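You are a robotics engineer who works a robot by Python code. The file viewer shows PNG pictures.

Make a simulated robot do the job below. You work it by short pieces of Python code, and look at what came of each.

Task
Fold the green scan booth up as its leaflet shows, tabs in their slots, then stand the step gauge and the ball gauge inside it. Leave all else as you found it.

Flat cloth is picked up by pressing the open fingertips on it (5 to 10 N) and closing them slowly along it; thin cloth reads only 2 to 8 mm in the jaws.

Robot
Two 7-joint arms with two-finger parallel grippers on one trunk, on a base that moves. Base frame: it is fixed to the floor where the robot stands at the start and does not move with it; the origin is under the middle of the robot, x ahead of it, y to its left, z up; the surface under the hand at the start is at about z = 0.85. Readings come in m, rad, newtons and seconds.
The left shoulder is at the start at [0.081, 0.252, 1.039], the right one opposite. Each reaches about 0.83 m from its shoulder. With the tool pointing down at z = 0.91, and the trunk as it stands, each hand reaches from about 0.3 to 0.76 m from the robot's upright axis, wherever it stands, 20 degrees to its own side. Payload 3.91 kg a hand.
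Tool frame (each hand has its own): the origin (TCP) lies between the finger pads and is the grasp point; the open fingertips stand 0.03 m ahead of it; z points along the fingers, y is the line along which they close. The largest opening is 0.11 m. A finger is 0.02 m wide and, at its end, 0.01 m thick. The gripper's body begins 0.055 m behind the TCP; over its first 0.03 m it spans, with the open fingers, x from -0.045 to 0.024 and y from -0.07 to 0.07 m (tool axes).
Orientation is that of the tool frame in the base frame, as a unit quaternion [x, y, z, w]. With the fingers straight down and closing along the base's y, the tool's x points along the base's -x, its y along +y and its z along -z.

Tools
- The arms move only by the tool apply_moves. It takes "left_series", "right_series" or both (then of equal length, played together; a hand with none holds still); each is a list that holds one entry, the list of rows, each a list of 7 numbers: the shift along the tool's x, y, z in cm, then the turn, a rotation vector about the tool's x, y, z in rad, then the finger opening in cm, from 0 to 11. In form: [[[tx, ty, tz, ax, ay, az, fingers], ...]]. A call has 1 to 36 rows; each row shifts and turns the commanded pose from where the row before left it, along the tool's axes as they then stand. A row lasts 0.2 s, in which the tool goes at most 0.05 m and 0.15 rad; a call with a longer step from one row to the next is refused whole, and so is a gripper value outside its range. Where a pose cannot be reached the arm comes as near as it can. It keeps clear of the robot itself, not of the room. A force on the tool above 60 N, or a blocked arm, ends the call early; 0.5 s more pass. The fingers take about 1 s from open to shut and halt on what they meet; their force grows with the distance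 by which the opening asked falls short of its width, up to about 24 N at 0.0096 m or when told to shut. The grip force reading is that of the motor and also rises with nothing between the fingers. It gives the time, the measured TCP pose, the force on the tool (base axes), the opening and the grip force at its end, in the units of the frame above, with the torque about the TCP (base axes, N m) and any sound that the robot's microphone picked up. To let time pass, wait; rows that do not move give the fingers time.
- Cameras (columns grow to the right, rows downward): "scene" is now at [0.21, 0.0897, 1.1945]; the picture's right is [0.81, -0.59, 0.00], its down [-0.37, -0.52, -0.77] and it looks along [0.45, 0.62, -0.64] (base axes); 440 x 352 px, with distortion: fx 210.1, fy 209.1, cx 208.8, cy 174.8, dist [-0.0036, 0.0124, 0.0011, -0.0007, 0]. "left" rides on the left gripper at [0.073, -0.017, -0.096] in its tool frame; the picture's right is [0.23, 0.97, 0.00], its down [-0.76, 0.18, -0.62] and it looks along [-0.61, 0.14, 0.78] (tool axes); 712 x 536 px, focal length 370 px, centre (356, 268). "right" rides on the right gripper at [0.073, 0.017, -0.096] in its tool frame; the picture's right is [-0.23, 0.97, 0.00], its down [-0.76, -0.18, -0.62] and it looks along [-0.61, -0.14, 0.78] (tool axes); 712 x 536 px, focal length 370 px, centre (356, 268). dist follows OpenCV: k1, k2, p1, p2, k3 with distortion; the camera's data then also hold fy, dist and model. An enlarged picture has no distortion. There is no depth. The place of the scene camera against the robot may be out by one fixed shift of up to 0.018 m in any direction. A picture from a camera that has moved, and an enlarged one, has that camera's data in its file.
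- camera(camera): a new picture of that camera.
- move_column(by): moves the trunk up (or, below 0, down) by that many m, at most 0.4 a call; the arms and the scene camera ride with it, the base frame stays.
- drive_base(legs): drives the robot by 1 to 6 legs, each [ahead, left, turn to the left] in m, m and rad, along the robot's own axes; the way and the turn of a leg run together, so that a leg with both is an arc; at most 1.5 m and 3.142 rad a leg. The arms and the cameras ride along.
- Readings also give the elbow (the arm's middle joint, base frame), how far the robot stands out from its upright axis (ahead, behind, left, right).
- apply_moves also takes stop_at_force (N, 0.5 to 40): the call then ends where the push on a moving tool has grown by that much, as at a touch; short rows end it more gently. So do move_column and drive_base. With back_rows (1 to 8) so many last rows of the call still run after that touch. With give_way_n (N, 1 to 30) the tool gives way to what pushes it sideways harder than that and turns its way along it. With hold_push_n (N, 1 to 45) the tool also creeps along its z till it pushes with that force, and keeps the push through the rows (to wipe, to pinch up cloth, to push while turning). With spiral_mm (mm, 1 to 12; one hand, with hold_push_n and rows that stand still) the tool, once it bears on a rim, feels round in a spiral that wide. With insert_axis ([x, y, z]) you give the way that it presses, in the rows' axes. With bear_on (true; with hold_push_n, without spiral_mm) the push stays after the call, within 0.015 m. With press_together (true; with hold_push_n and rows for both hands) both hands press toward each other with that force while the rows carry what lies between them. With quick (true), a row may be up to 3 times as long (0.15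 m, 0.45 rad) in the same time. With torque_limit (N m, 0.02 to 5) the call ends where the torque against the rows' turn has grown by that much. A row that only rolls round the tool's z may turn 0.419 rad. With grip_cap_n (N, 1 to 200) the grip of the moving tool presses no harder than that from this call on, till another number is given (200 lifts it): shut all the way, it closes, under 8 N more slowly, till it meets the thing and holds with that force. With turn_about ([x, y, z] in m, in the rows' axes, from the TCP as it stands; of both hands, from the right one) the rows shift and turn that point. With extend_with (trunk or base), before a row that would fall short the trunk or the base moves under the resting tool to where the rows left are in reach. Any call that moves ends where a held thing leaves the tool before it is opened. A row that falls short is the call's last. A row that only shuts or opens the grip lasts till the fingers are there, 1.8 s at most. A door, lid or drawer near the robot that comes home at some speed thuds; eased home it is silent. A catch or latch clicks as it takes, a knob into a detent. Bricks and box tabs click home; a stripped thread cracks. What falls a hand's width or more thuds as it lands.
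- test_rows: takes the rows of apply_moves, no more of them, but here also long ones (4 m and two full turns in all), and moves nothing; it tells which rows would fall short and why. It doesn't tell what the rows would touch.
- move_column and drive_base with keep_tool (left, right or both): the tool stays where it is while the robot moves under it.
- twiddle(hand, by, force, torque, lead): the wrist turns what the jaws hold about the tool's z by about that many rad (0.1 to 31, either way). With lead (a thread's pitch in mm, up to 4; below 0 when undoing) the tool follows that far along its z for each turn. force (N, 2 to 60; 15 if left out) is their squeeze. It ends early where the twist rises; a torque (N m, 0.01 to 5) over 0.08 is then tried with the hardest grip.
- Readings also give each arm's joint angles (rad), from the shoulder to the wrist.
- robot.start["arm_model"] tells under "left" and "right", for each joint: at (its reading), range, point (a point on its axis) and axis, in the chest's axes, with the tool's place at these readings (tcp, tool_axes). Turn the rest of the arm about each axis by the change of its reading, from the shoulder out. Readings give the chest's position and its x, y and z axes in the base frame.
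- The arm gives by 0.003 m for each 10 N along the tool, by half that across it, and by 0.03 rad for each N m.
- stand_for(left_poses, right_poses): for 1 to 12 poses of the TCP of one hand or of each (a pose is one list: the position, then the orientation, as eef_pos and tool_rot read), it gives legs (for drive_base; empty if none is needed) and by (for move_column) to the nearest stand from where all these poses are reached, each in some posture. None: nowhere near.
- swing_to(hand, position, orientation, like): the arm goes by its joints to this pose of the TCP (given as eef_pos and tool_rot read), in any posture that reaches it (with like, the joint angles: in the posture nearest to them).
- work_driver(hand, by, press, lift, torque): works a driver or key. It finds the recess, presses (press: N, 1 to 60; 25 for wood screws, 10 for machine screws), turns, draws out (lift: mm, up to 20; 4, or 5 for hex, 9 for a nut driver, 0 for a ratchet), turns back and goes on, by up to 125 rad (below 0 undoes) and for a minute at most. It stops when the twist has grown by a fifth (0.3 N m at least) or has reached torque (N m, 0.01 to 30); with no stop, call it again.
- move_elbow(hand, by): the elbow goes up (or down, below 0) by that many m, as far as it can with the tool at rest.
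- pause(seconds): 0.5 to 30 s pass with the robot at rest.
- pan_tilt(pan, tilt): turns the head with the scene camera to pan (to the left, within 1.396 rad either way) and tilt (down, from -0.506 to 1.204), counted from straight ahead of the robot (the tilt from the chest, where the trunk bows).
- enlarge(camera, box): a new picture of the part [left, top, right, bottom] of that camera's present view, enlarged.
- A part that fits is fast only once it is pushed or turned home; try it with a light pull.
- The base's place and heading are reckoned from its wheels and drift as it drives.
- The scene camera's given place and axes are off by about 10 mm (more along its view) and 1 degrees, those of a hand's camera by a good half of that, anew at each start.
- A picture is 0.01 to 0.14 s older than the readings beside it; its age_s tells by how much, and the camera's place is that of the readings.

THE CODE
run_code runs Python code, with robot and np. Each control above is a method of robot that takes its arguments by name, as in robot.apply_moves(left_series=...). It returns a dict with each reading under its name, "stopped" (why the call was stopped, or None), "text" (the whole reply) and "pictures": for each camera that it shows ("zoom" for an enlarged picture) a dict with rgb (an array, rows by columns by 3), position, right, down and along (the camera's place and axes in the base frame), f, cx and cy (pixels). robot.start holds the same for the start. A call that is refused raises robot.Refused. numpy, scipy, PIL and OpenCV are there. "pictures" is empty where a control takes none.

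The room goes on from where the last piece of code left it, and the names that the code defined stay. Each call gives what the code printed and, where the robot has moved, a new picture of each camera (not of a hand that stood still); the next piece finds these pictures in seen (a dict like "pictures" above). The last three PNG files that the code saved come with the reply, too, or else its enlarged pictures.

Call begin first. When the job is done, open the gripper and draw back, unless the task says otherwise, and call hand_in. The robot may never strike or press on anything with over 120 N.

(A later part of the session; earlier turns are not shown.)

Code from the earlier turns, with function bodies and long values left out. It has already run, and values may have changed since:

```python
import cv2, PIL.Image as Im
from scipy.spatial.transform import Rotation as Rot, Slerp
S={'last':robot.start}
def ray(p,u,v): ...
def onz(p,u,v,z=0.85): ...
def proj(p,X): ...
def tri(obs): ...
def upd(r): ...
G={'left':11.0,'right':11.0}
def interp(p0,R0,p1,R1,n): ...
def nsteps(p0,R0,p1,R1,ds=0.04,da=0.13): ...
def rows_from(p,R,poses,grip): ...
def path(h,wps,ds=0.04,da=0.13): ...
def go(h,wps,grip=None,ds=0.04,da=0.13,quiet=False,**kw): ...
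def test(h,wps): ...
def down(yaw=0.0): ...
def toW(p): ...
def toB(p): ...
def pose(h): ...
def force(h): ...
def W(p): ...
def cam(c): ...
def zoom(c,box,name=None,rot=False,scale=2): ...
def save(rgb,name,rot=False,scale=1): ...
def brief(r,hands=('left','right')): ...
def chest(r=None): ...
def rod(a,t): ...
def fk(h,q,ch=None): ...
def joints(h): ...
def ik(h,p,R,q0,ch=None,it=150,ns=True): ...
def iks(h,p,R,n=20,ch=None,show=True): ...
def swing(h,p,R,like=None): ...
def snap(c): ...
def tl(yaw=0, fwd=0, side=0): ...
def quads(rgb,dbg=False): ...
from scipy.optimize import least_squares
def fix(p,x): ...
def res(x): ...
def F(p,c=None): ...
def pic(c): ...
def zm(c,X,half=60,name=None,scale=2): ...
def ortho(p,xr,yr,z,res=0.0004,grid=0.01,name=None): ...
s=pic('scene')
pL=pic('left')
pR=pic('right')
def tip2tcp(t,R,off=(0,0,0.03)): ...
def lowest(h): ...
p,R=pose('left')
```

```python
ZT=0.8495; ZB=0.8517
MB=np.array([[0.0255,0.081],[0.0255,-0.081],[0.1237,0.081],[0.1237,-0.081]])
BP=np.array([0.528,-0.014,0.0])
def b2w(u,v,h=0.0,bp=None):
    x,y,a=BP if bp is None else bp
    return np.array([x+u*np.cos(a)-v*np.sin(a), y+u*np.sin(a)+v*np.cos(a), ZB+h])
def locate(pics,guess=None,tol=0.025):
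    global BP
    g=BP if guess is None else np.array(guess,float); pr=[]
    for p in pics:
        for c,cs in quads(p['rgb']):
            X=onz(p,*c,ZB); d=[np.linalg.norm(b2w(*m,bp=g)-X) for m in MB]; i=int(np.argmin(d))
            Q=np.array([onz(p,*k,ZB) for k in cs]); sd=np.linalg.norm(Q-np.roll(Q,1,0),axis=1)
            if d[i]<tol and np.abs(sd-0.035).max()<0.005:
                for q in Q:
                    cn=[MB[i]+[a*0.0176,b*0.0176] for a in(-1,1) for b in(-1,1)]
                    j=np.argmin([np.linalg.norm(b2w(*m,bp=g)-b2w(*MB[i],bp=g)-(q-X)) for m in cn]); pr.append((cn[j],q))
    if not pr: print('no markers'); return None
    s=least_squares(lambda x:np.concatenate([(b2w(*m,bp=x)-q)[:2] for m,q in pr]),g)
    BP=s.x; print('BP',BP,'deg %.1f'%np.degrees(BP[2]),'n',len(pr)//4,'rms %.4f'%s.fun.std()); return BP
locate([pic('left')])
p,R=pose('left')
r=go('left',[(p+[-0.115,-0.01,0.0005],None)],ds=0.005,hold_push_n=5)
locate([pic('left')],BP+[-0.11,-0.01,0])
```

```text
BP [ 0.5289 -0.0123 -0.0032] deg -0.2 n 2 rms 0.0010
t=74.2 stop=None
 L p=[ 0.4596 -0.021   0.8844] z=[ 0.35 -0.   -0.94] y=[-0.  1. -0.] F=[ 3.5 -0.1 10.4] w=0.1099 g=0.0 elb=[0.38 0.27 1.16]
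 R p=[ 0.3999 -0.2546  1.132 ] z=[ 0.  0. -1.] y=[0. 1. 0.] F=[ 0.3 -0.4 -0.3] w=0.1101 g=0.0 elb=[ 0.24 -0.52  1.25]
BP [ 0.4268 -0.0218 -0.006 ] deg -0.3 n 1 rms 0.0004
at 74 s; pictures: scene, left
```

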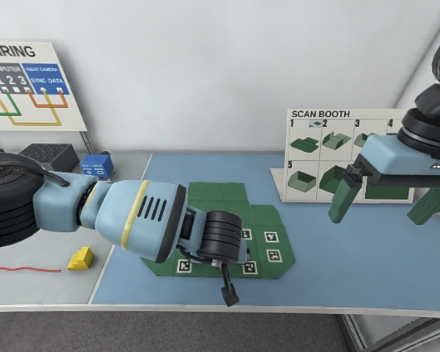

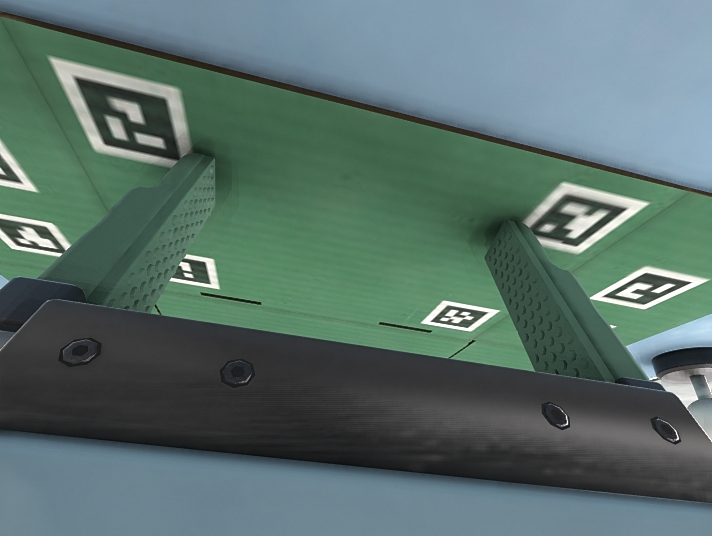

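```python
from scipy.spatial import cKDTree
def boxpts(lo,hi,d=0.005):
    ax=[np.linspace(a,b,max(2,int(np.ceil((b-a)/d))+1)) for a,b in zip(lo,hi)]
    P=np.stack(np.meshgrid(*ax,indexing='ij'),-1).reshape(-1,3)
    return P[(np.isclose(P,lo)|np.isclose(P,hi)).any(1)]
def hand_boxes(h,w):
    s=1 if h=='right' else -1; w=w/2
    B={'f+':[((-0.01,w,0.0),(0.01,w+0.010,0.03)),((-0.01,w,-0.055),(0.01,w+0.016,0.0))],
       'f-':[((-0.01,-w-0.010,0.0),(0.01,-w,0.03)),((-0.01,-w-0.016,-0.055),(0.01,-w,0.0))],
       'body':[((-0.045,-0.072,-0.085),(0.024,0.072,-0.055)),((-0.045,-0.065,-0.115),(0.03,0.065,-0.085)),((-0.042,-0.042,-0.15),(0.042,0.042,-0.115))],
       'cam':[((0.06,s*0.02-0.022,-0.125),(0.102,s*0.02+0.022,-0.083))]}
    return B
def hand_pts(h,p,R,w):
    return {k:p+R.apply(np.vstack([boxpts(np.array(a),np.array(b),0.004 if k[0]=='f' else 0.007) for a,b in v])) for k,v in hand_boxes(h,w).items()}
HW=0.1065; UB=0.158; UE=0.155
def panels(aL=0,aR=0,eL=0,eR=0,b=0,s1=0,s2=0,bp=None):
    rad=np.radians; P={}
    P['base']=[(0,-HW,0),(UB,-HW,0),(UB,HW,0),(0,HW,0)]
    for n,s,a,e in (('L',1,aL,eL),('R',-1,aR,eR)):
        d=np.array([0,s*np.cos(rad(a)),np.sin(rad(a))]); nn=np.array([0,-s*np.sin(rad(a)),np.cos(rad(a))]); o=np.array([0,s*HW,0]); U=np.array([1.,0,0])
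        P['w'+n]=[o+U*u+d*t for u,t in [(0,0),(UE,0),(UE,0.0935),(0.045,0.0935),(0,0.04)]]
        E=U*np.cos(rad(e))+nn*np.sin(rad(e))
        P['e'+n]=[o+U*UE+E*u+d*t for u,t in [(0,0.004),(0.086,0.005),(0.086,0.075),(0.06,0.087),(0,0.091)]]
    o=np.array([UB,0,0]); V=np.array([0,1.,0]); a=0
    for n,l,an,w0,w1 in (('back',0.094,b,0.108,0.108),('spine',0.007,s1,0.104,0.104),('flap',0.091,s2,0.104,0.101)):
        a+=an; d=np.array([np.cos(rad(a)),0,np.sin(rad(a))]); P[n]=[o-V*w0,o+d*l-V*w1,o+d*l+V*w1,o+V*w0]; o=o+d*l
    return {k:np.array([b2w(*x,bp=bp) for x in v]) for k,v in P.items()}
def pdist(X,poly):
    n=np.cross(poly[1]-poly[0],poly[2]-poly[1]); n/=np.linalg.norm(n); ins=np.ones(len(X),bool); de=np.full(len(X),9.)
    for a,b in zip(poly,np.roll(poly,-1,0)):
        e=b-a; ins&=(np.cross(e,X-a)@n)>=0; t=np.clip((X-a)@e/(e@e),0,1); de=np.minimum(de,np.linalg.norm(X-a-t[:,None]*e,axis=1))
    return np.where(ins,np.abs((X-poly[0])@n),de).min()
def clear(h,p,R,w,PN,other=None,lim=0.015):
    H=hand_pts(h,p,R,w); out={}
    for k,X in H.items():
        for n,poly in PN.items():
            d=pdist(X,poly)
            if d<lim: out[k+':'+n]=round(d*1000)
        if X[:,2].min()-ZT<lim: out[k+':table']=round((X[:,2].min()-ZT)*1000)
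    if other is not None:
        O=np.vstack(list(hand_pts('left' if h=='right' else 'right',*other).values()))
        out['hands']=round(cKDTree(O).query(np.vstack(list(H.values())))[0].min()*1000)
    return out
def pproj(p,X):
    d=np.array(X)-p['position']; z=d@p['along']
    return np.c_[p['cx']+p['f']*(d@p['right'])/z, p['cy']+p.get('fy',p['f'])*(d@p['down'])/z], z
def overlay(p,PN=None,hands=(),name=None,scale=2,rot=False):
    im=cv2.resize(p['rgb'],None,fx=scale,fy=scale,interpolation=cv2.INTER_CUBIC)
    def line(a,b,c):
        uv,z=pproj(p,[a,b])
        if z.min()>0.01: cv2.line(im,tuple(int(x*16) for x in uv[0]*scale-0.5),tuple(int(x*16) for x in uv[1]*scale-0.5),c,1,cv2.LINE_AA,4)
    for poly in (PN or {}).values():
        for a,b in zip(poly,np.roll(poly,-1,0)): line(a,b,(255,60,60))
    for h in hands:
        q,R=pose(h)
        for v in hand_boxes(h,S['last'][h+'_grip_width']).values():
            for lo,hi in v:
                C=np.array([[(lo,hi)[i][0],(lo,hi)[j][1],(lo,hi)[k][2]] for i in(0,1) for j in(0,1) for k in(0,1)]); C=q+R.apply(C)
                for a in range(8):
                    for m in (1,2,4):
                        if not a&m: line(C[a],C[a|m],(255,255,0))
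    if name: save(im,name,rot)
    return im
z=zm('scene',(370,160),70); overlay(z,None,['right'],'a.png',2)
z=zm('scene',(220,240),90); overlay(z,panels(),['left'],'b.png',2)
```

```text
at 74 s; pictures: a.png, b.png
```

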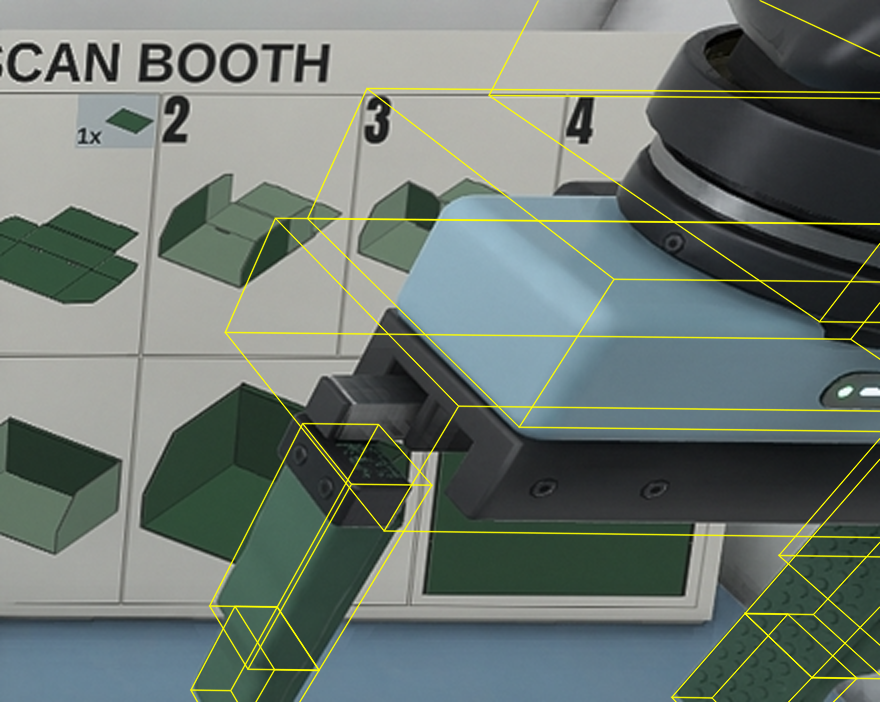

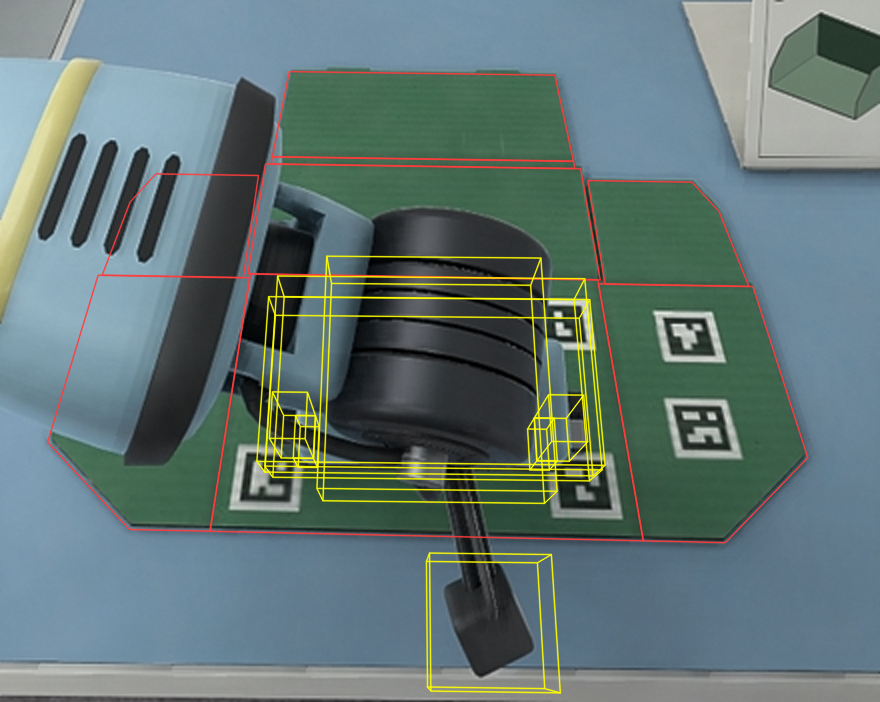

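```python
def ikcheck(h,wps,ds=0.03,da=0.1):
    q=joints(h); worst=(9,None); emax=0
    for p,R in path(h,wps,ds,da):
        q,e,m,el=ik(h,p,R,q,it=30); emax=max(emax,e)
        if m<worst[0]: worst=(m,q.round(2))
    print(h,'ik err %.4f margin %.2f'%(emax,worst[0]),worst[1],'end',q.round(2),'elbow',el.round(2))
def touch(h,depth=0.02,f=3,d=(0,0,-1),ds=0.002,quiet=False):
    p,R=pose(h); r=go(h,[(p+np.array(d)*depth,None)],ds=ds,stop_at_force=f,quiet=True)
    if not quiet: brief(r,(h,)); print(' lowest',lowest(h))
    return r
def still(h,n=3,grip=None,quiet=False,**kw):
    if grip is not None: G[h]=grip
    r=upd(robot.apply_moves(**{h+'_series':[[[0,0,0,0,0,0,G[h]]]*n]},**kw))
    if not quiet: brief(r,(h,))
    return r
p,R=pose('left')
r=go('left',[(p+[0,0,0.04],None)],quiet=True)
locate([pic('left')])
RH=tl(-45,28); pH=tip2tcp(b2w(0.085,0.02,0.005),RH)
ikcheck('left',[(pH,RH)])
RR=tl(0,0,7); pR=tip2tcp(b2w(0.10,-0.206,0),RR,(0,-0.03,0.03))
ikcheck('right',[(pR,RR)])
for a in (0,90,125): print(a,clear('left',pH,RH,0.08,panels(aR=a),(pR,RR,0.06),0.03))
r=go('left',[(pH+[0,0,0.03],RH),(pH+[0,0,0.008],RH)],grip=8)
r=touch('left')
```

```text
BP [ 0.4279 -0.0219 -0.0106] deg -0.6 n 1 rms 0.0002
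left ik err 0.0000 margin 0.58 [ 1.93  0.18 -1.86  1.78 -2.02  1.28 -1.52] end [ 1.83  0.39 -1.86  1.75 -2.09  0.89 -2.36] elbow [0.36 0.35 1.15]
right ik err 0.0000 margin 0.31 [ 2.22  0.98 -1.56  2.07 -1.31  1.7  -2.03] end [ 1.77  0.7  -1.68  1.58 -1.62  1.27 -2.26] elbow [ 0.32 -0.44  1.14]
0 {'f+:base': 0, 'f+:table': 3, 'f-:base': 0, 'f-:table': 3, 'hands': 93}
90 {'f+:base': 0, 'f+:table': 3, 'f-:base': 0, 'f-:table': 3, 'hands': 93}
125 {'f+:base': 0, 'f+:table': 3, 'f-:base': 0, 'f-:table': 3, 'hands': 93}
t=77.0 stop=None
 L p=[0.5016 0.0082 0.891 ] z=[ 0.33 -0.33 -0.88] y=[ 0.71  0.71 -0.01] F=[1.2 0.7 0.3] w=0.0801 g=0.0 elb=[0.37 0.35 1.17]
 R p=[ 0.4009 -0.2553  1.1319] z=[ 0.  0. -1.] y=[0. 1. 0.] F=[ 0.6  0.3 -0.2] w=0.1101 g=0.0 elb=[ 0.24 -0.52  1.25]
t=78.8 stop=stopped in row 7 (left hand): the force on the tool changed by as much as was asked; the commanded pose now lies on the row's line, as far along as the tool got
 L p=[0.5014 0.0065 0.884 ] z=[ 0.33 -0.33 -0.88] y=[ 0.71  0.71 -0.  ] F=[-0.6  0.3  0.2] w=0.0801 g=0.6 elb=[0.37 0.35 1.17]
  >> stopped in row 7 (left hand): the force on the tool changed by as much as was asked; the commanded pose now lies on the row's line, as far along as the tool got
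 lowest [0.5391 0.0367 0.8528]
at 79 s; pictures: scene, left
```

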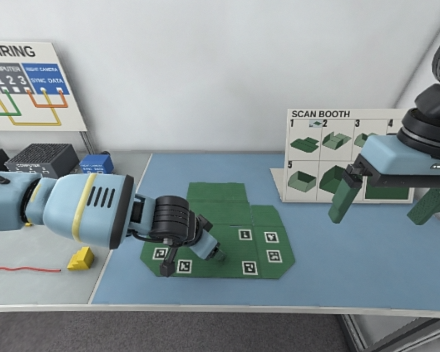

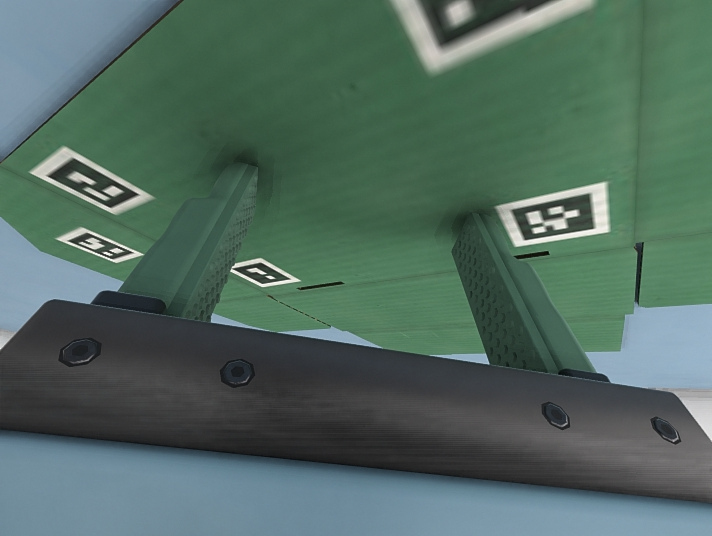

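```python
r=still('left',4,hold_push_n=15,bear_on=True)
r=go('right',[([0.48,-0.22,1.0],RR),(pR+[0,0,0.012],RR)],grip=6)
locate([pic('left'),pic('scene')])
r=touch('right',f=2)
```

```text
t=79.7 stop=None
 L p=[0.5025 0.0053 0.885 ] z=[ 0.33 -0.33 -0.88] y=[0.71 0.71 0.  ] F=[-2.8  4.3 13.1] w=0.0801 g=0.5 elb=[0.37 0.34 1.17]
t=82.1 stop=None
 L p=[0.5029 0.0049 0.885 ] z=[ 0.33 -0.33 -0.88] y=[0.71 0.71 0.  ] F=[-2.2  3.8 13.1] w=0.0801 g=0.4 elb=[0.37 0.34 1.17]
 R p=[ 0.5277 -0.2045  0.8978] z=[ 0.    0.12 -0.99] y=[0.   0.99 0.12] F=[ 0.5 -0.9 -1.1] w=0.0598 g=0.1 elb=[ 0.32 -0.44  1.15]
BP [ 0.43   -0.0236 -0.0072] deg -0.4 n 6 rms 0.0008
t=84.4 stop=stopped in row 9 (right hand): the force on the tool changed by as much as was asked; the commanded pose now lies on the row's line, as far along as the tool got
 R p=[ 0.5273 -0.2025  0.8857] z=[ 0.    0.12 -0.99] y=[0.   0.99 0.12] F=[-0.3 -0.5  1.5] w=0.0598 g=0.0 elb=[ 0.32 -0.44  1.14]
  >> stopped in row 9 (right hand): the force on the tool changed by as much as was asked; the commanded pose now lies on the row's line, as far along as the tool got
 lowest [ 0.5172 -0.2365  0.8514]
at 84 s; pictures: scene, right
```

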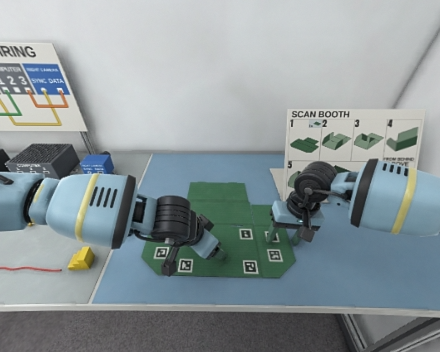

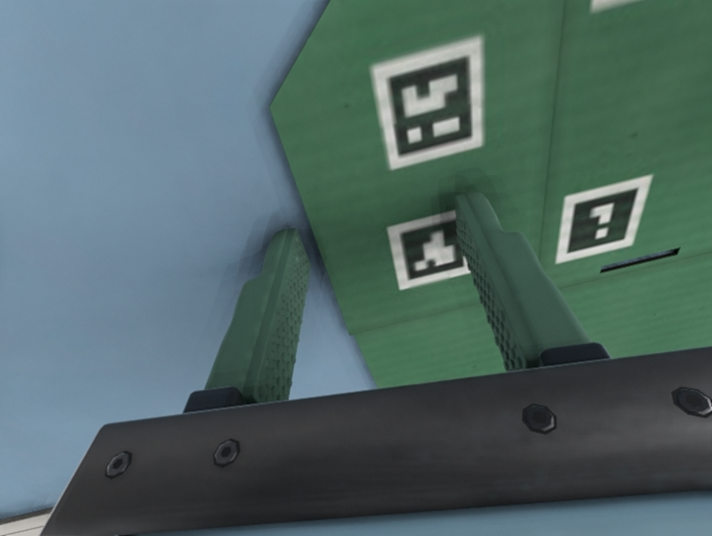

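```python
def rel(h,d,n=1,**kw):
    p,R=pose(h); t=R.inv().apply(np.array(d,float))*100/n
    q=kw.pop('quiet',False); extra=kw.pop('extra',0)
    r=upd(robot.apply_moves(**{h+'_series':[[[*map(float,t),0,0,0,G[h]]]*n+[[0,0,0,0,0,0,G[h]]]*extra]},**kw))
    if not q: brief(r)
    return r
def padpt(h,s,back=0.0):
    p,R=pose(h); return p+R.apply([0,s*S['last'][h+'_grip_width']/2,0.03-back])
r=rel('right',[0,0.004,0],4,extra=3); print(padpt('right',-1))
r=rel('right',[0,0.002,0],2,extra=3); print(padpt('right',-1))
```

```text
t=85.9 stop=None
 L p=[0.5026 0.0049 0.884 ] z=[ 0.33 -0.33 -0.88] y=[0.71 0.71 0.  ] F=[-2.8  3.1 13.4] w=0.0801 g=0.4 elb=[0.37 0.34 1.17]
 R p=[ 0.5271 -0.2006  0.8843] z=[ 0.    0.12 -0.99] y=[0.   0.99 0.12] F=[ 1.3 -0.2  0.5] w=0.0598 g=0.1 elb=[ 0.32 -0.44  1.14]
[ 0.5272 -0.2267  0.8509]
t=87.0 stop=None
 L p=[0.5027 0.0048 0.884 ] z=[ 0.33 -0.33 -0.88] y=[0.71 0.71 0.  ] F=[-3.2  3.1 13.3] w=0.0801 g=0.4 elb=[0.37 0.34 1.17]
 R p=[ 0.5257 -0.1984  0.8853] z=[ 0.    0.12 -0.99] y=[0.   0.99 0.12] F=[ 0.3 -0.6  0.2] w=0.0601 g=0.1 elb=[ 0.32 -0.44  1.14]
[ 0.5259 -0.2246  0.8519]
at 87 s; pictures: scene, right
```

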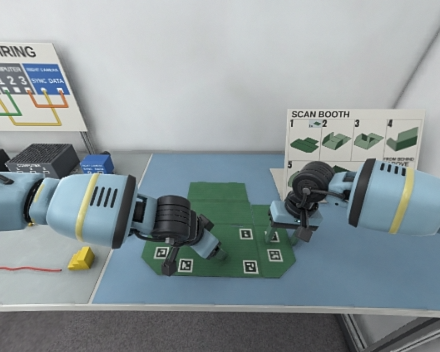

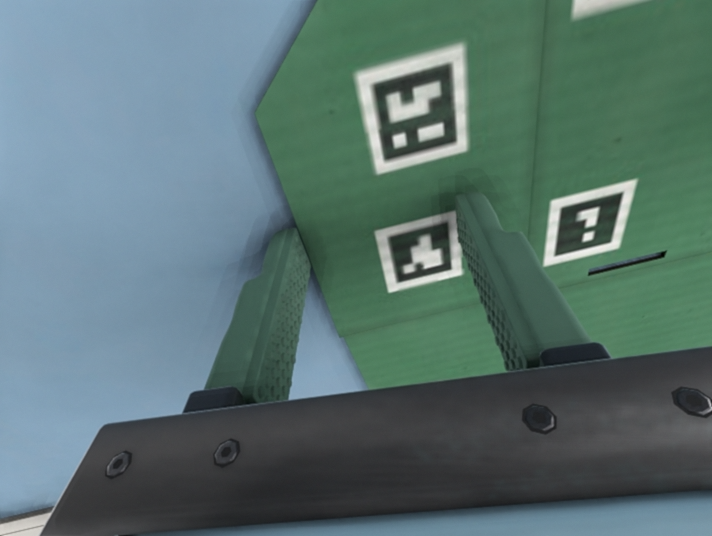

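```python
r=rel('right',[0,0.002,-0.0003],2,extra=4); print(padpt('right',-1))
z=zm('right',(300,250),60,'a.png',1)
```

```text
t=88.3 stop=None
 L p=[0.5028 0.0048 0.884 ] z=[ 0.33 -0.33 -0.88] y=[0.71 0.71 0.  ] F=[-3.   4.  13.4] w=0.0801 g=0.4 elb=[0.37 0.34 1.17]
 R p=[ 0.5266 -0.1974  0.8848] z=[ 0.    0.11 -0.99] y=[0.   0.99 0.11] F=[-0.7 -3.1  1.7] w=0.0608 g=2.0 elb=[ 0.32 -0.44  1.14]
[ 0.5266 -0.2243  0.8516]
at 88 s; pictures: scene, a.png
```

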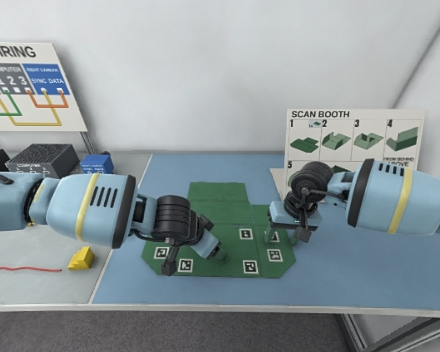

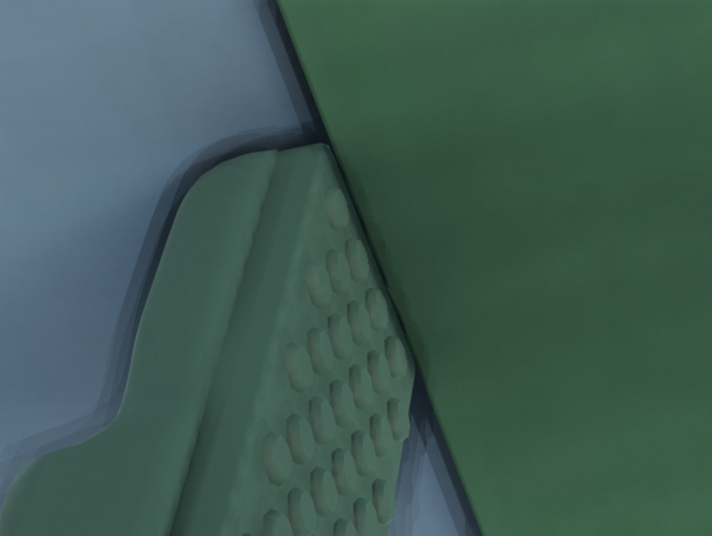

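```python
def play(h,poses,grip=None,extra=0,quiet=False,**kw):
    if grip is not None and not hasattr(grip,'__len__'): G[h]=grip
    gs=list(grip) if hasattr(grip,'__len__') else [G[h]]*len(poses); G[h]=gs[-1]
    rows=rows_from(*pose(h),poses,gs)+[[0,0,0,0,0,0,G[h]]]*extra
    for i in range(0,len(rows),36):
        r=upd(robot.apply_moves(**{h+'_series':[rows[i:i+36]]},**kw))
        if r['stopped']: break
    if not quiet: brief(r)
    return r
def arc(h,c_tool,H,axis,deg,n,turn=0.0,dr=0.0):
    p,R=pose(h); c=p+R.apply(c_tool); axis=np.array(axis,float); out=[]
    rv=(c-H)-axis*((c-H)@axis); ru=rv/np.linalg.norm(rv)
    for k in range(1,n+1):
        f=k/n; Q=Rot.from_rotvec(axis*np.radians(deg)*f); ck=H+Q.apply(c-H+ru*dr*f); Rk=Rot.from_rotvec(axis*np.radians(turn)*f)*R
        out.append((ck-Rk.apply(c_tool),Rk))
    return out
def U(): return np.array([np.cos(BP[2]),np.sin(BP[2]),0])
def V(): return np.array([-np.sin(BP[2]),np.cos(BP[2]),0])
r=rel('right',[0,0.0015,0],2,extra=2)
r=play('right',arc('right',[0,-0.03,0.029],b2w(0.1,-HW,0),-U(),15,10,turn=0,dr=-0.0005),extra=3)
```

```text
t=89.2 stop=None
 L p=[0.5028 0.0048 0.884 ] z=[ 0.33 -0.33 -0.88] y=[0.71 0.71 0.  ] F=[-3.6  5.1 13.4] w=0.0801 g=0.1 elb=[0.37 0.34 1.17]
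 R p=[ 0.5267 -0.1972  0.8847] z=[ 0.    0.11 -0.99] y=[0.   0.99 0.11] F=[-1.1 -6.   1.7] w=0.0612 g=2.4 elb=[ 0.32 -0.44  1.14]
t=91.9 stop=None
 L p=[0.5028 0.0048 0.8839] z=[ 0.34 -0.33 -0.88] y=[0.7  0.71 0.  ] F=[-3.7  2.8 15.2] w=0.0801 g=0.6 elb=[0.37 0.34 1.17]
 R p=[ 0.5272 -0.1906  0.9079] z=[ 0.    0.12 -0.99] y=[0.   0.99 0.12] F=[ 0.5 -0.4  0.2] w=0.0598 g=0.0 elb=[ 0.32 -0.44  1.15]
at 92 s; pictures: scene, right
```

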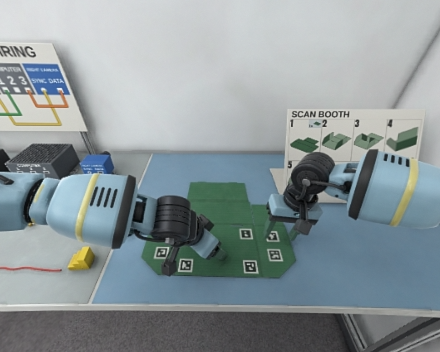

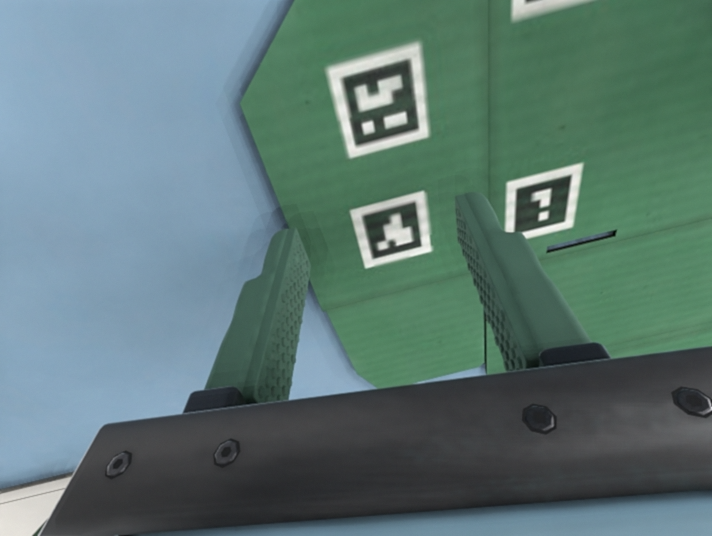

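```python
MWL=np.array([[0.0592,0.0422],[0.1167,0.0468]])
def wallpt(s,u,t,a,bp=None): return b2w(u,s*(HW+t*np.cos(a)),t*np.sin(a),bp)
def wall_angle(s,pics,guess=0):
    out=[]
    for p in pics:
        for c,cs in quads(p['rgb']):
            best=None
            for m in MWL:
                for a in np.radians(np.arange(-5,140,0.5)):
                    X=[wallpt(s,m[0]+i*0.0176,m[1]+j*0.0176,a) for i in(-1,1) for j in(-1,1)]
                    uv,z=pproj(p,X); d=np.linalg.norm(uv[:,None]-cs[None],axis=2); e=(d.min(0).mean()+d.min(1).mean())/2*z.mean()/p['f']
                    if z.min()>0 and (best is None or e<best[0]): best=(e,np.degrees(a))
            if best and best[0]<0.004: out.append((p['cam'],round(best[1],1),round(best[0]*1000,1)))
    print('wall',s,out); return out
ps=[pic('left'),pic('right'),zm('scene',b2w(0.08,-0.13),50)]
locate(ps); wall_angle(-1,ps)
overlay(zm('left',(100,220),100),panels(),(),'a.png',1.5,True)
```

```text
BP [ 0.4302 -0.024  -0.0056] deg -0.3 n 5 rms 0.0004
wall -1 [('left', np.float64(1.0), np.float64(0.4)), ('right', np.float64(-1.5), np.float64(1.0)), ('right', np.float64(-5.0), np.float64(1.6)), ('scene', np.float64(0.0), np.float64(0.9))]
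at 92 s; pictures: a.png
```

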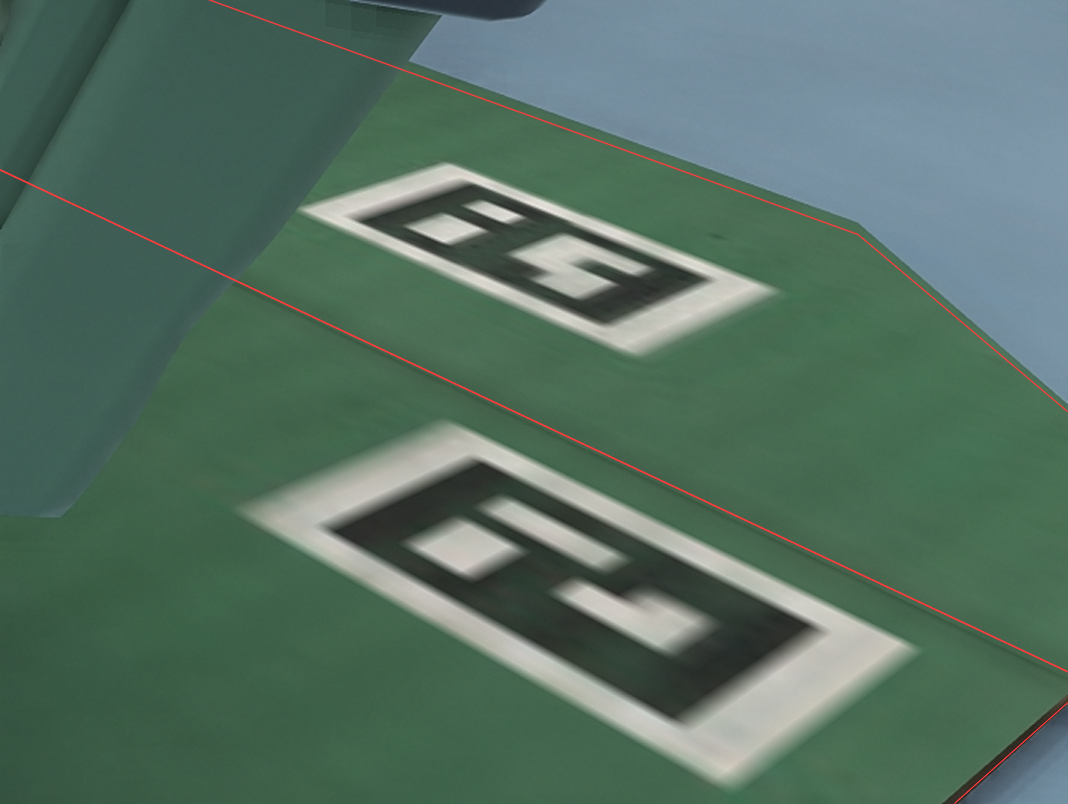

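```python
pR=tip2tcp(b2w(0.10,-0.205,0),RR,(0,-0.03,0.03))
r=go('right',[(pR+[0,0,0.015],RR),(pR+[0,0,0.005],RR)],quiet=True)
r=touch('right',f=2,ds=0.001)
r=rel('right',[0,0.0,-0.0008],1,extra=2); print(padpt('right',-1))
r=rel('right',[0,0.010,0],6,extra=2); print(padpt('right',-1))
ims=[zm('right',(300,250),60)['rgb']]
for k in range(3):
    r=rel('right',[0,0.0002,0.002],2,extra=1,quiet=True); print(padpt('right',-1),force('right').round(1),r['right_grip_width'])
    ims.append(zm('right',(300,250),60)['rgb'])
save(np.vstack([np.hstack(ims[:2]),np.hstack(ims[2:])]),'a.png')
```

```text
t=95.1 stop=stopped in row 9 (right hand): the force on the tool changed by as much as was asked; the commanded pose now lies on the row's line, as far along as the tool got
 R p=[ 0.5286 -0.2035  0.8846] z=[-0.    0.12 -0.99] y=[-0.01  0.99  0.12] F=[ 0.1 -0.   1.1] w=0.0599 g=0.1 elb=[ 0.32 -0.44  1.14]
  >> stopped in row 9 (right hand): the force on the tool changed by as much as was asked; the commanded pose now lies on the row's line, as far along as the tool got
 lowest [ 0.5387 -0.2375  0.8502]
t=95.7 stop=None
 L p=[0.5029 0.0046 0.8839] z=[ 0.34 -0.33 -0.88] y=[0.7  0.71 0.  ] F=[-3.3  2.7 15. ] w=0.0801 g=0.4 elb=[0.37 0.34 1.17]
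 R p=[ 0.5286 -0.2035  0.8846] z=[-0.    0.12 -0.99] y=[-0.01  0.99  0.12] F=[-0.5 -0.8  2.8] w=0.0598 g=0.1 elb=[ 0.32 -0.44  1.14]
[ 0.5286 -0.2296  0.8513]
t=97.4 stop=None
 L p=[0.503  0.0046 0.8839] z=[ 0.34 -0.33 -0.88] y=[0.7  0.71 0.  ] F=[-3.6  4.1 14.7] w=0.0801 g=0.2 elb=[0.37 0.34 1.17]
 R p=[ 0.5276 -0.1968  0.8841] z=[-0.    0.11 -0.99] y=[0.   0.99 0.11] F=[-0.6 -8.9  2.6] w=0.0617 g=3.4 elb=[ 0.32 -0.44  1.14]
[ 0.5275 -0.2241  0.8508]
[ 0.5286 -0.2233  0.8513] [-0.6 -9.  -0.5] 0.0616
[ 0.5283 -0.224   0.8551] [ 0.1 -9.  -0.9] 0.0616
[ 0.528  -0.2238  0.8553] [-0.  -8.8 -0.2] 0.0616
at 100 s; pictures: scene, right, a.png
```

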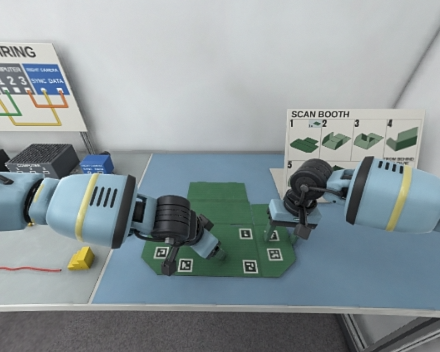

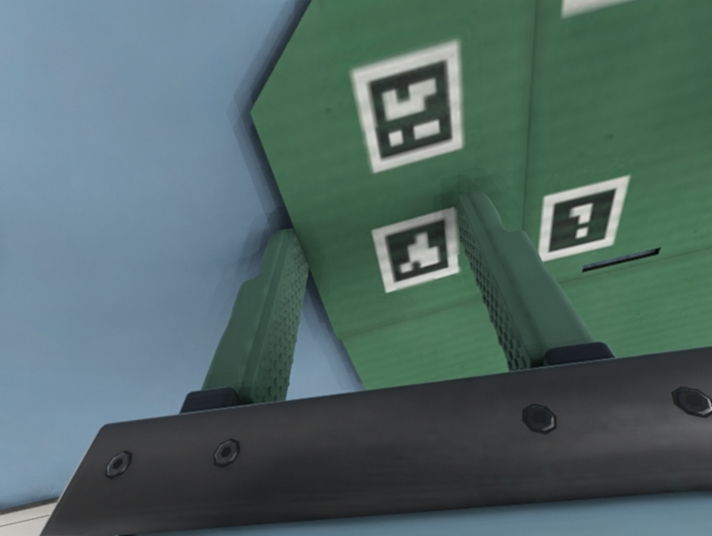

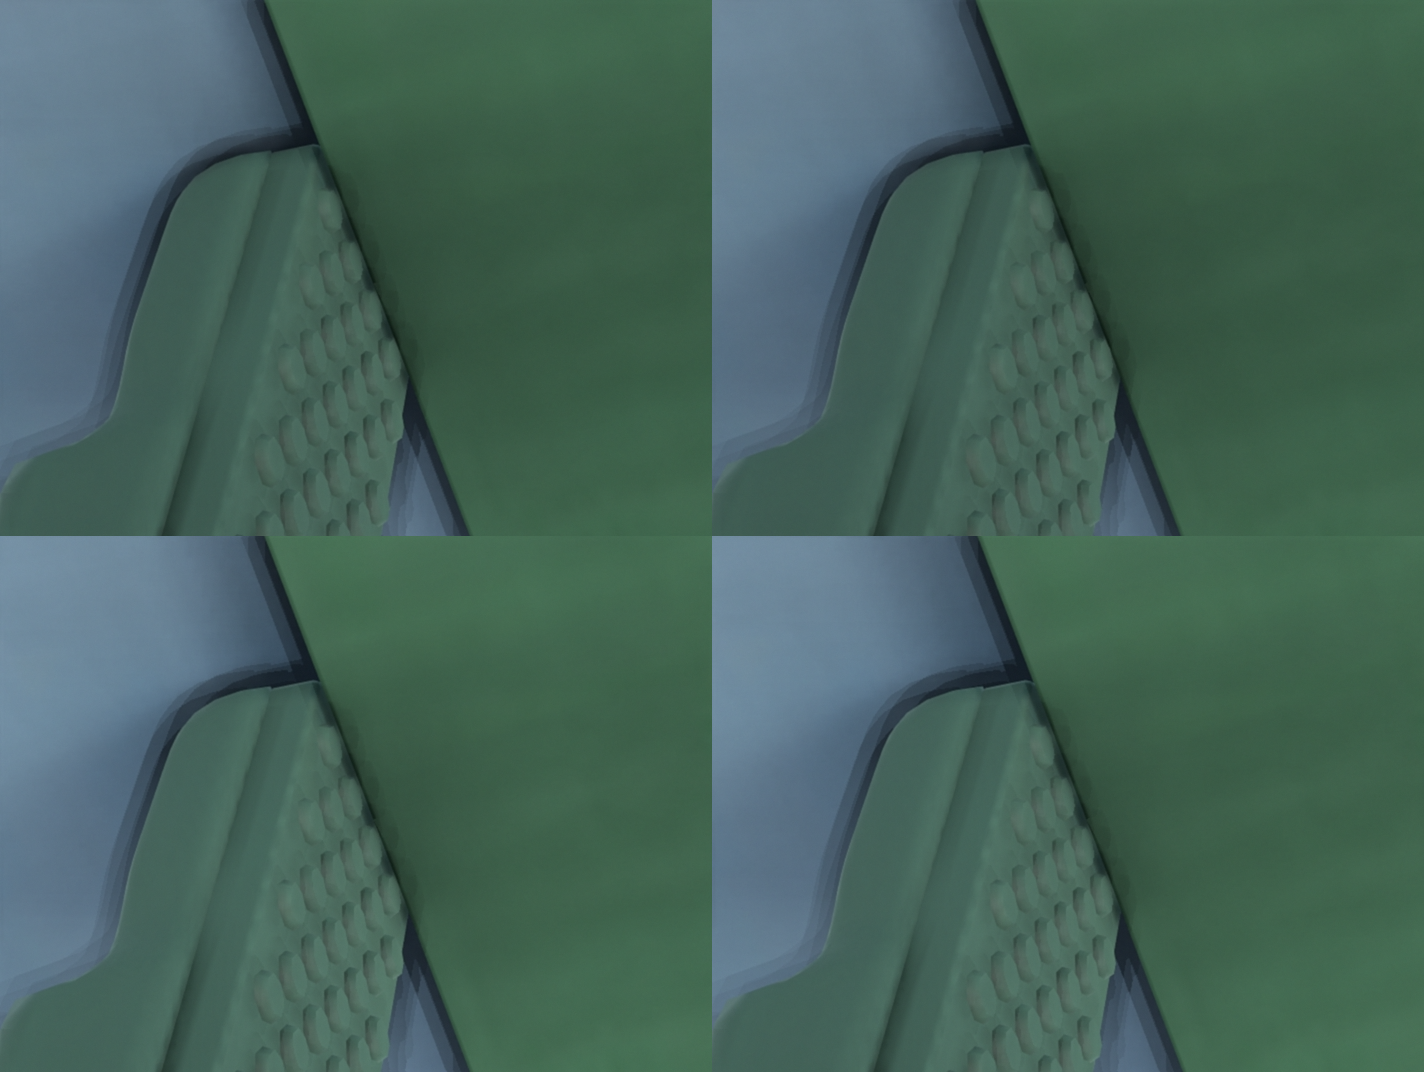

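```python
ims=[]
for k in range(4):
    r=play('right',arc('right',[0,-0.031,0.029],b2w(0.1,-HW,0),-U(),5,4,turn=5),extra=1,quiet=True); print(padpt('right',-1),force('right').round(1),r['right_grip_width'],force('left').round(1))
    ims.append(zm('right',(300,250),60)['rgb'])
    if np.linalg.norm(force('right'))<2: break
while len(ims)<4: ims.append(ims[-1]*0)
save(np.vstack([np.hstack(ims[:2]),np.hstack(ims[2:])]),'a.png',scale=0.7)
ps=[pic('left'),zm('scene',b2w(0.08,-0.13),50)]; locate(ps); wall_angle(-1,ps)
```

```text
[ 0.5287 -0.2229  0.8635] [ 0.3 -8.2  0.9] 0.0616 [-2.5  5.3 13.6]
[ 0.5298 -0.221   0.8714] [-0.4 -8.4  1.1] 0.0616 [-0.2  5.6 13.9]
[ 0.5277 -0.2192  0.8779] [ 0.7 -7.1  0.3] 0.0613 [-1.4  5.8 12.8]
[ 0.5275 -0.216   0.8872] [-0.8 -7.7  1.5] 0.0615 [-1.6  5.9 13.9]
BP [ 0.431  -0.0237 -0.0065] deg -0.4 n 5 rms 0.0005
wall -1 [('scene', np.float64(22.5), np.float64(1.0))]
at 104 s; pictures: scene, right, a.png
```

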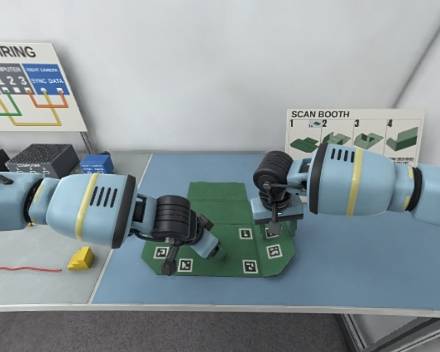

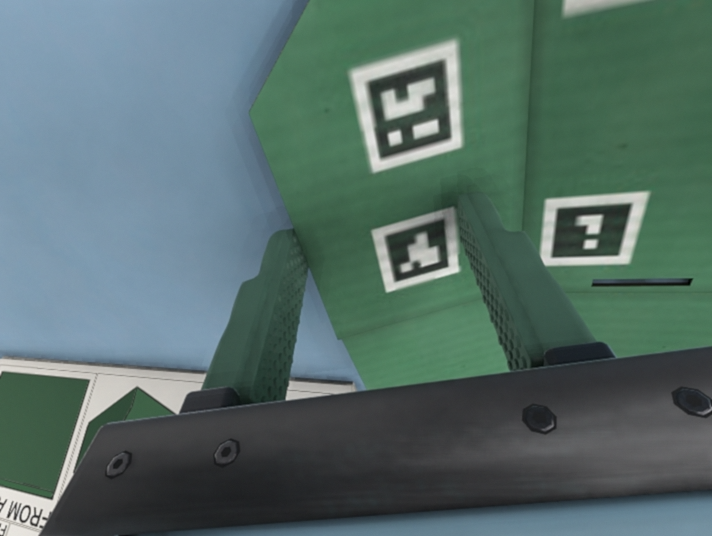

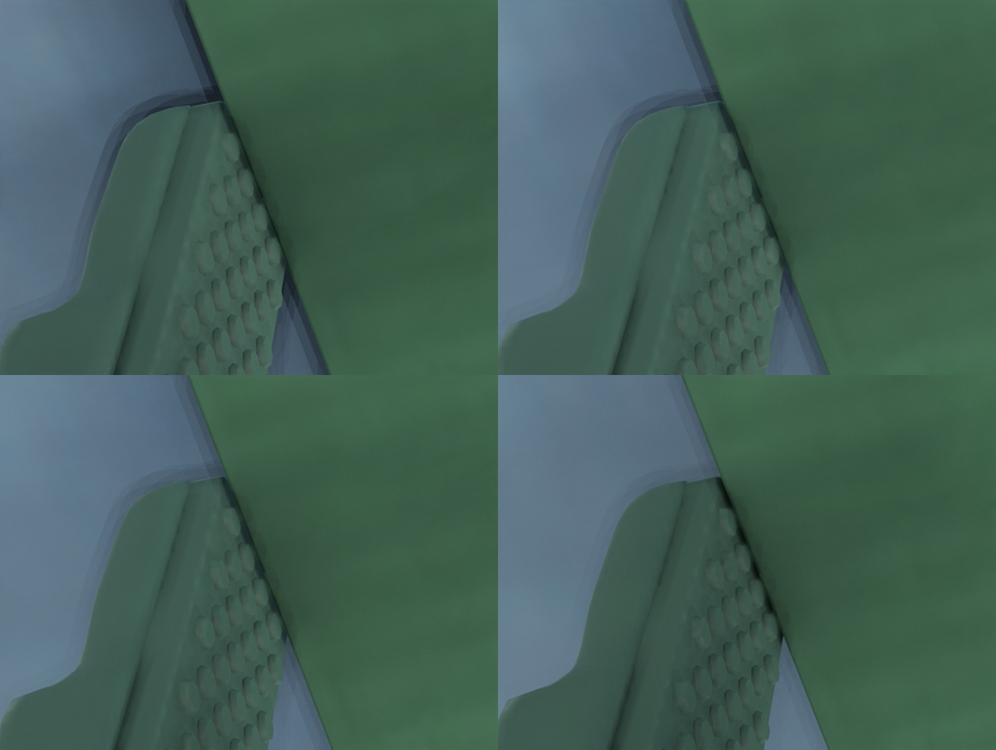

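```python
for k in range(4):
    r=play('right',arc('right',[0,-0.031,0.029],b2w(0.1,-HW,0),-U(),7,4,turn=2,dr=-0.0002),extra=1,quiet=True); print(padpt('right',-1),force('right').round(1),r['right_grip_width'],force('left').round(1),r['stopped'])
    if np.linalg.norm(force('right'))<2: break
ps=[pic('left'),zm('scene',b2w(0.08,-0.13),50)]; locate(ps); wall_angle(-1,ps)
zm('right',(300,250),60,'a.png',1)
```

```text
[ 0.5292 -0.2109  0.8981] [ 1.4 -6.5  1.2] 0.0615 [-1.5  4.9 14.7] None
[ 0.5288 -0.2049  0.9068] [ 1.5 -8.   2.7] 0.0617 [-1.2  5.2 13.7] None
[ 0.5291 -0.196   0.9163] [-0.1 -6.9  3.1] 0.0616 [-1.1  4.9 13.9] None
[ 0.5293 -0.1839  0.9239] [-0.   1.   0.1] 0.06 [-2.2  4.5 13.5] None
BP [ 0.4311 -0.0236 -0.006 ] deg -0.3 n 5 rms 0.0005
wall -1 [('left', np.float64(18.5), np.float64(0.7)), ('scene', np.float64(18.5), np.float64(0.9)), ('scene', np.float64(18.5), np.float64(0.6))]
at 109 s; pictures: scene, right, a.png
```

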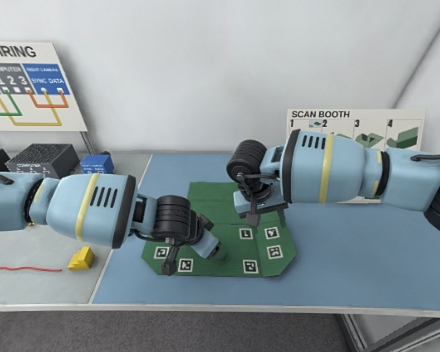

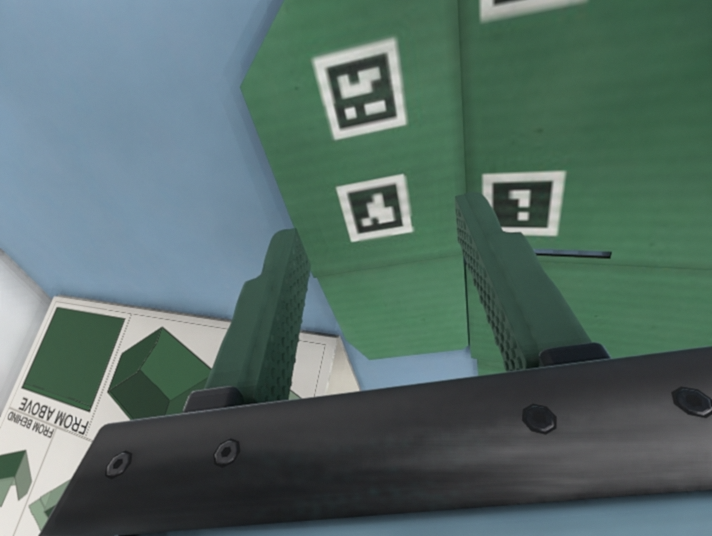

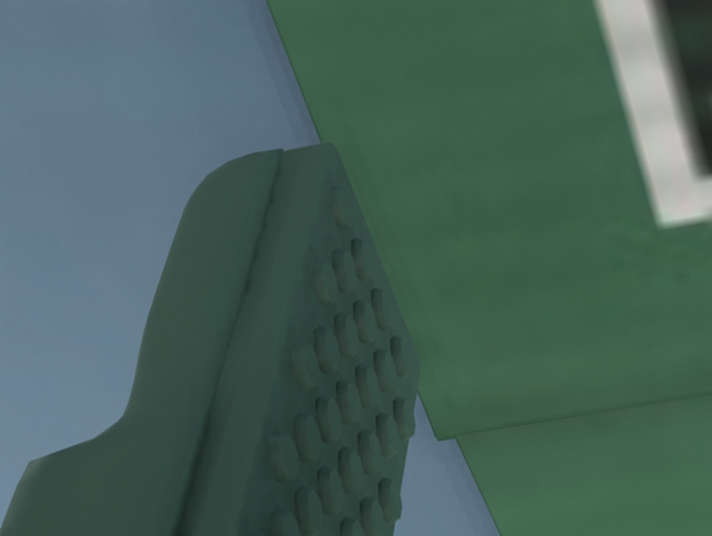

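```python
def wall_push_poses(s,R,phis,rho=0.076,u=0.10):
    return [(tip2tcp(wallpt(s,u,rho,np.radians(f)),R),R) for f in phis]
RP=tl(0,0,40)
st=tip2tcp(b2w(0.10,-0.222,0.012),RP)
wp=[(pose('right')[0]+[0,-0.05,0.03],tl(0,0,10)),(st+[0,-0.01,0.05],RP),(st,RP)]
ikcheck('right',wp+wall_push_poses(-1,RP,[10,60,90,118]))
L=(*pose('left'),0.08)
print(clear('right',st,RP,0,panels(aR=18.5),L))
for f,a in [(10,25),(30,40),(60,64),(90,93),(119,122)]:
    print(f,clear('right',*wall_push_poses(-1,RP,[f])[0],0,panels(aR=a),L),clear('left',*L,panels(aR=a)))
r=go('right',wp,grip=0)
```

```text
right ik err 0.0000 margin 0.14 [ 1.38  0.92 -1.19  1.42 -1.21  1.18 -2.86] end [ 1.47  0.69 -1.19  1.58 -1.42  1.15 -2.42] elbow [ 0.3  -0.44  1.08]
{'f+:table': 14, 'f-:table': 8, 'hands': 196}
10 {'f+:wR': 0, 'f-:wR': 9, 'f-:table': 9, 'hands': 156} {'f+:base': 0, 'f+:table': 3, 'f-:base': 0, 'f-:table': 3}
30 {'f+:wR': 0, 'f-:wR': 10, 'hands': 151} {'f+:base': 0, 'f+:table': 3, 'f-:base': 0, 'f-:table': 3}
60 {'f+:wR': 0, 'f-:wR': 5, 'hands': 124} {'f+:base': 0, 'f+:table': 3, 'f-:base': 0, 'f-:table': 3}
90 {'f+:wR': 1, 'f-:wR': 4, 'hands': 91} {'f+:base': 0, 'f+:table': 3, 'f-:base': 0, 'f-:table': 3}
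119 {'f+:wR': 1, 'f-:wR': 4, 'hands': 69} {'f+:base': 0, 'f+:table': 3, 'f-:base': 0, 'f-:table': 3}
t=111.5 stop=None
 L p=[0.5034 0.0053 0.8832] z=[ 0.34 -0.33 -0.88] y=[0.7  0.71 0.  ] F=[-1.   3.8 15.3] w=0.0801 g=0.1 elb=[0.37 0.34 1.17]
 R p=[ 0.5299 -0.2651  0.8853] z=[-0.    0.64 -0.77] y=[0.   0.77 0.64] F=[-0.3 -0.4  0. ] w=0.0002 g=16.7 elb=[ 0.25 -0.5   1.1 ]
at 111 s; pictures: scene, right
```

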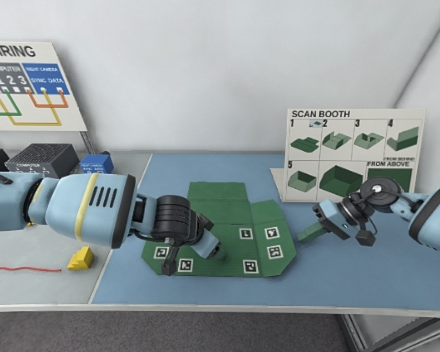

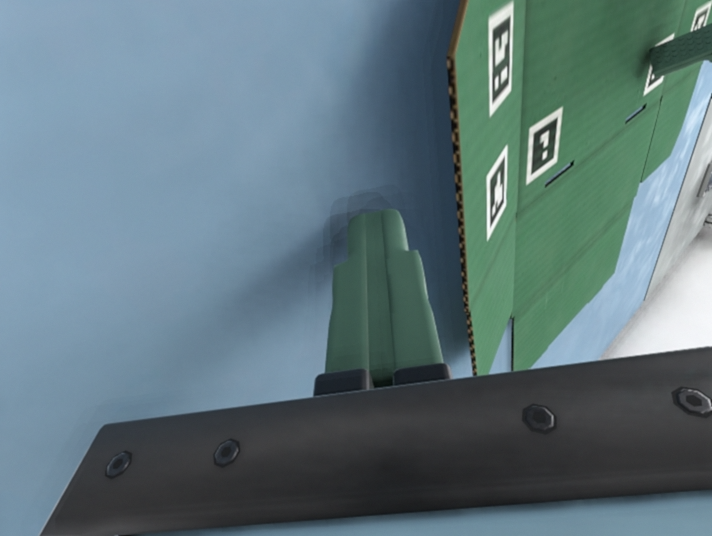

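```python
wp=[(tip2tcp(b2w(0.10,-0.195,0.012),RP),RP)]+wall_push_poses(-1,RP,np.arange(12,46,4))
r=play('right',path('right',wp,ds=0.006),extra=1)
r=play('right',path('right',wall_push_poses(-1,RP,np.arange(48,89,4)),ds=0.007),extra=2)
ps=[pic('left'),zm('scene',b2w(0.08,-0.09,0.03),50)]; locate(ps); wall_angle(-1,ps)
```

```text
t=115.1 stop=None
 L p=[0.5037 0.0049 0.8832] z=[ 0.34 -0.33 -0.88] y=[0.7  0.71 0.  ] F=[-2.4  3.  15.7] w=0.0801 g=0.1 elb=[0.37 0.34 1.17]
 R p=[ 0.5299 -0.2056  0.9277] z=[ 0.    0.64 -0.77] y=[-0.    0.77  0.64] F=[ 1.1 -1.3 -1.9] w=0.0002 g=17.8 elb=[ 0.27 -0.49  1.12]
t=117.7 stop=None
 L p=[0.5029 0.0027 0.8848] z=[ 0.34 -0.33 -0.88] y=[0.7  0.71 0.  ] F=[-0.7  3.2 15.4] w=0.0801 g=0.0 elb=[0.37 0.34 1.17]
 R p=[ 0.5302 -0.1524  0.9523] z=[-0.    0.65 -0.76] y=[-0.    0.76  0.65] F=[-0.3 -1.6 -1.8] w=0.0002 g=17.0 elb=[ 0.29 -0.47  1.12]
BP [ 0.4322 -0.0245 -0.0051] deg -0.3 n 4 rms 0.0008
wall -1 []
at 118 s; pictures: scene, right, 183_zoom.png
```

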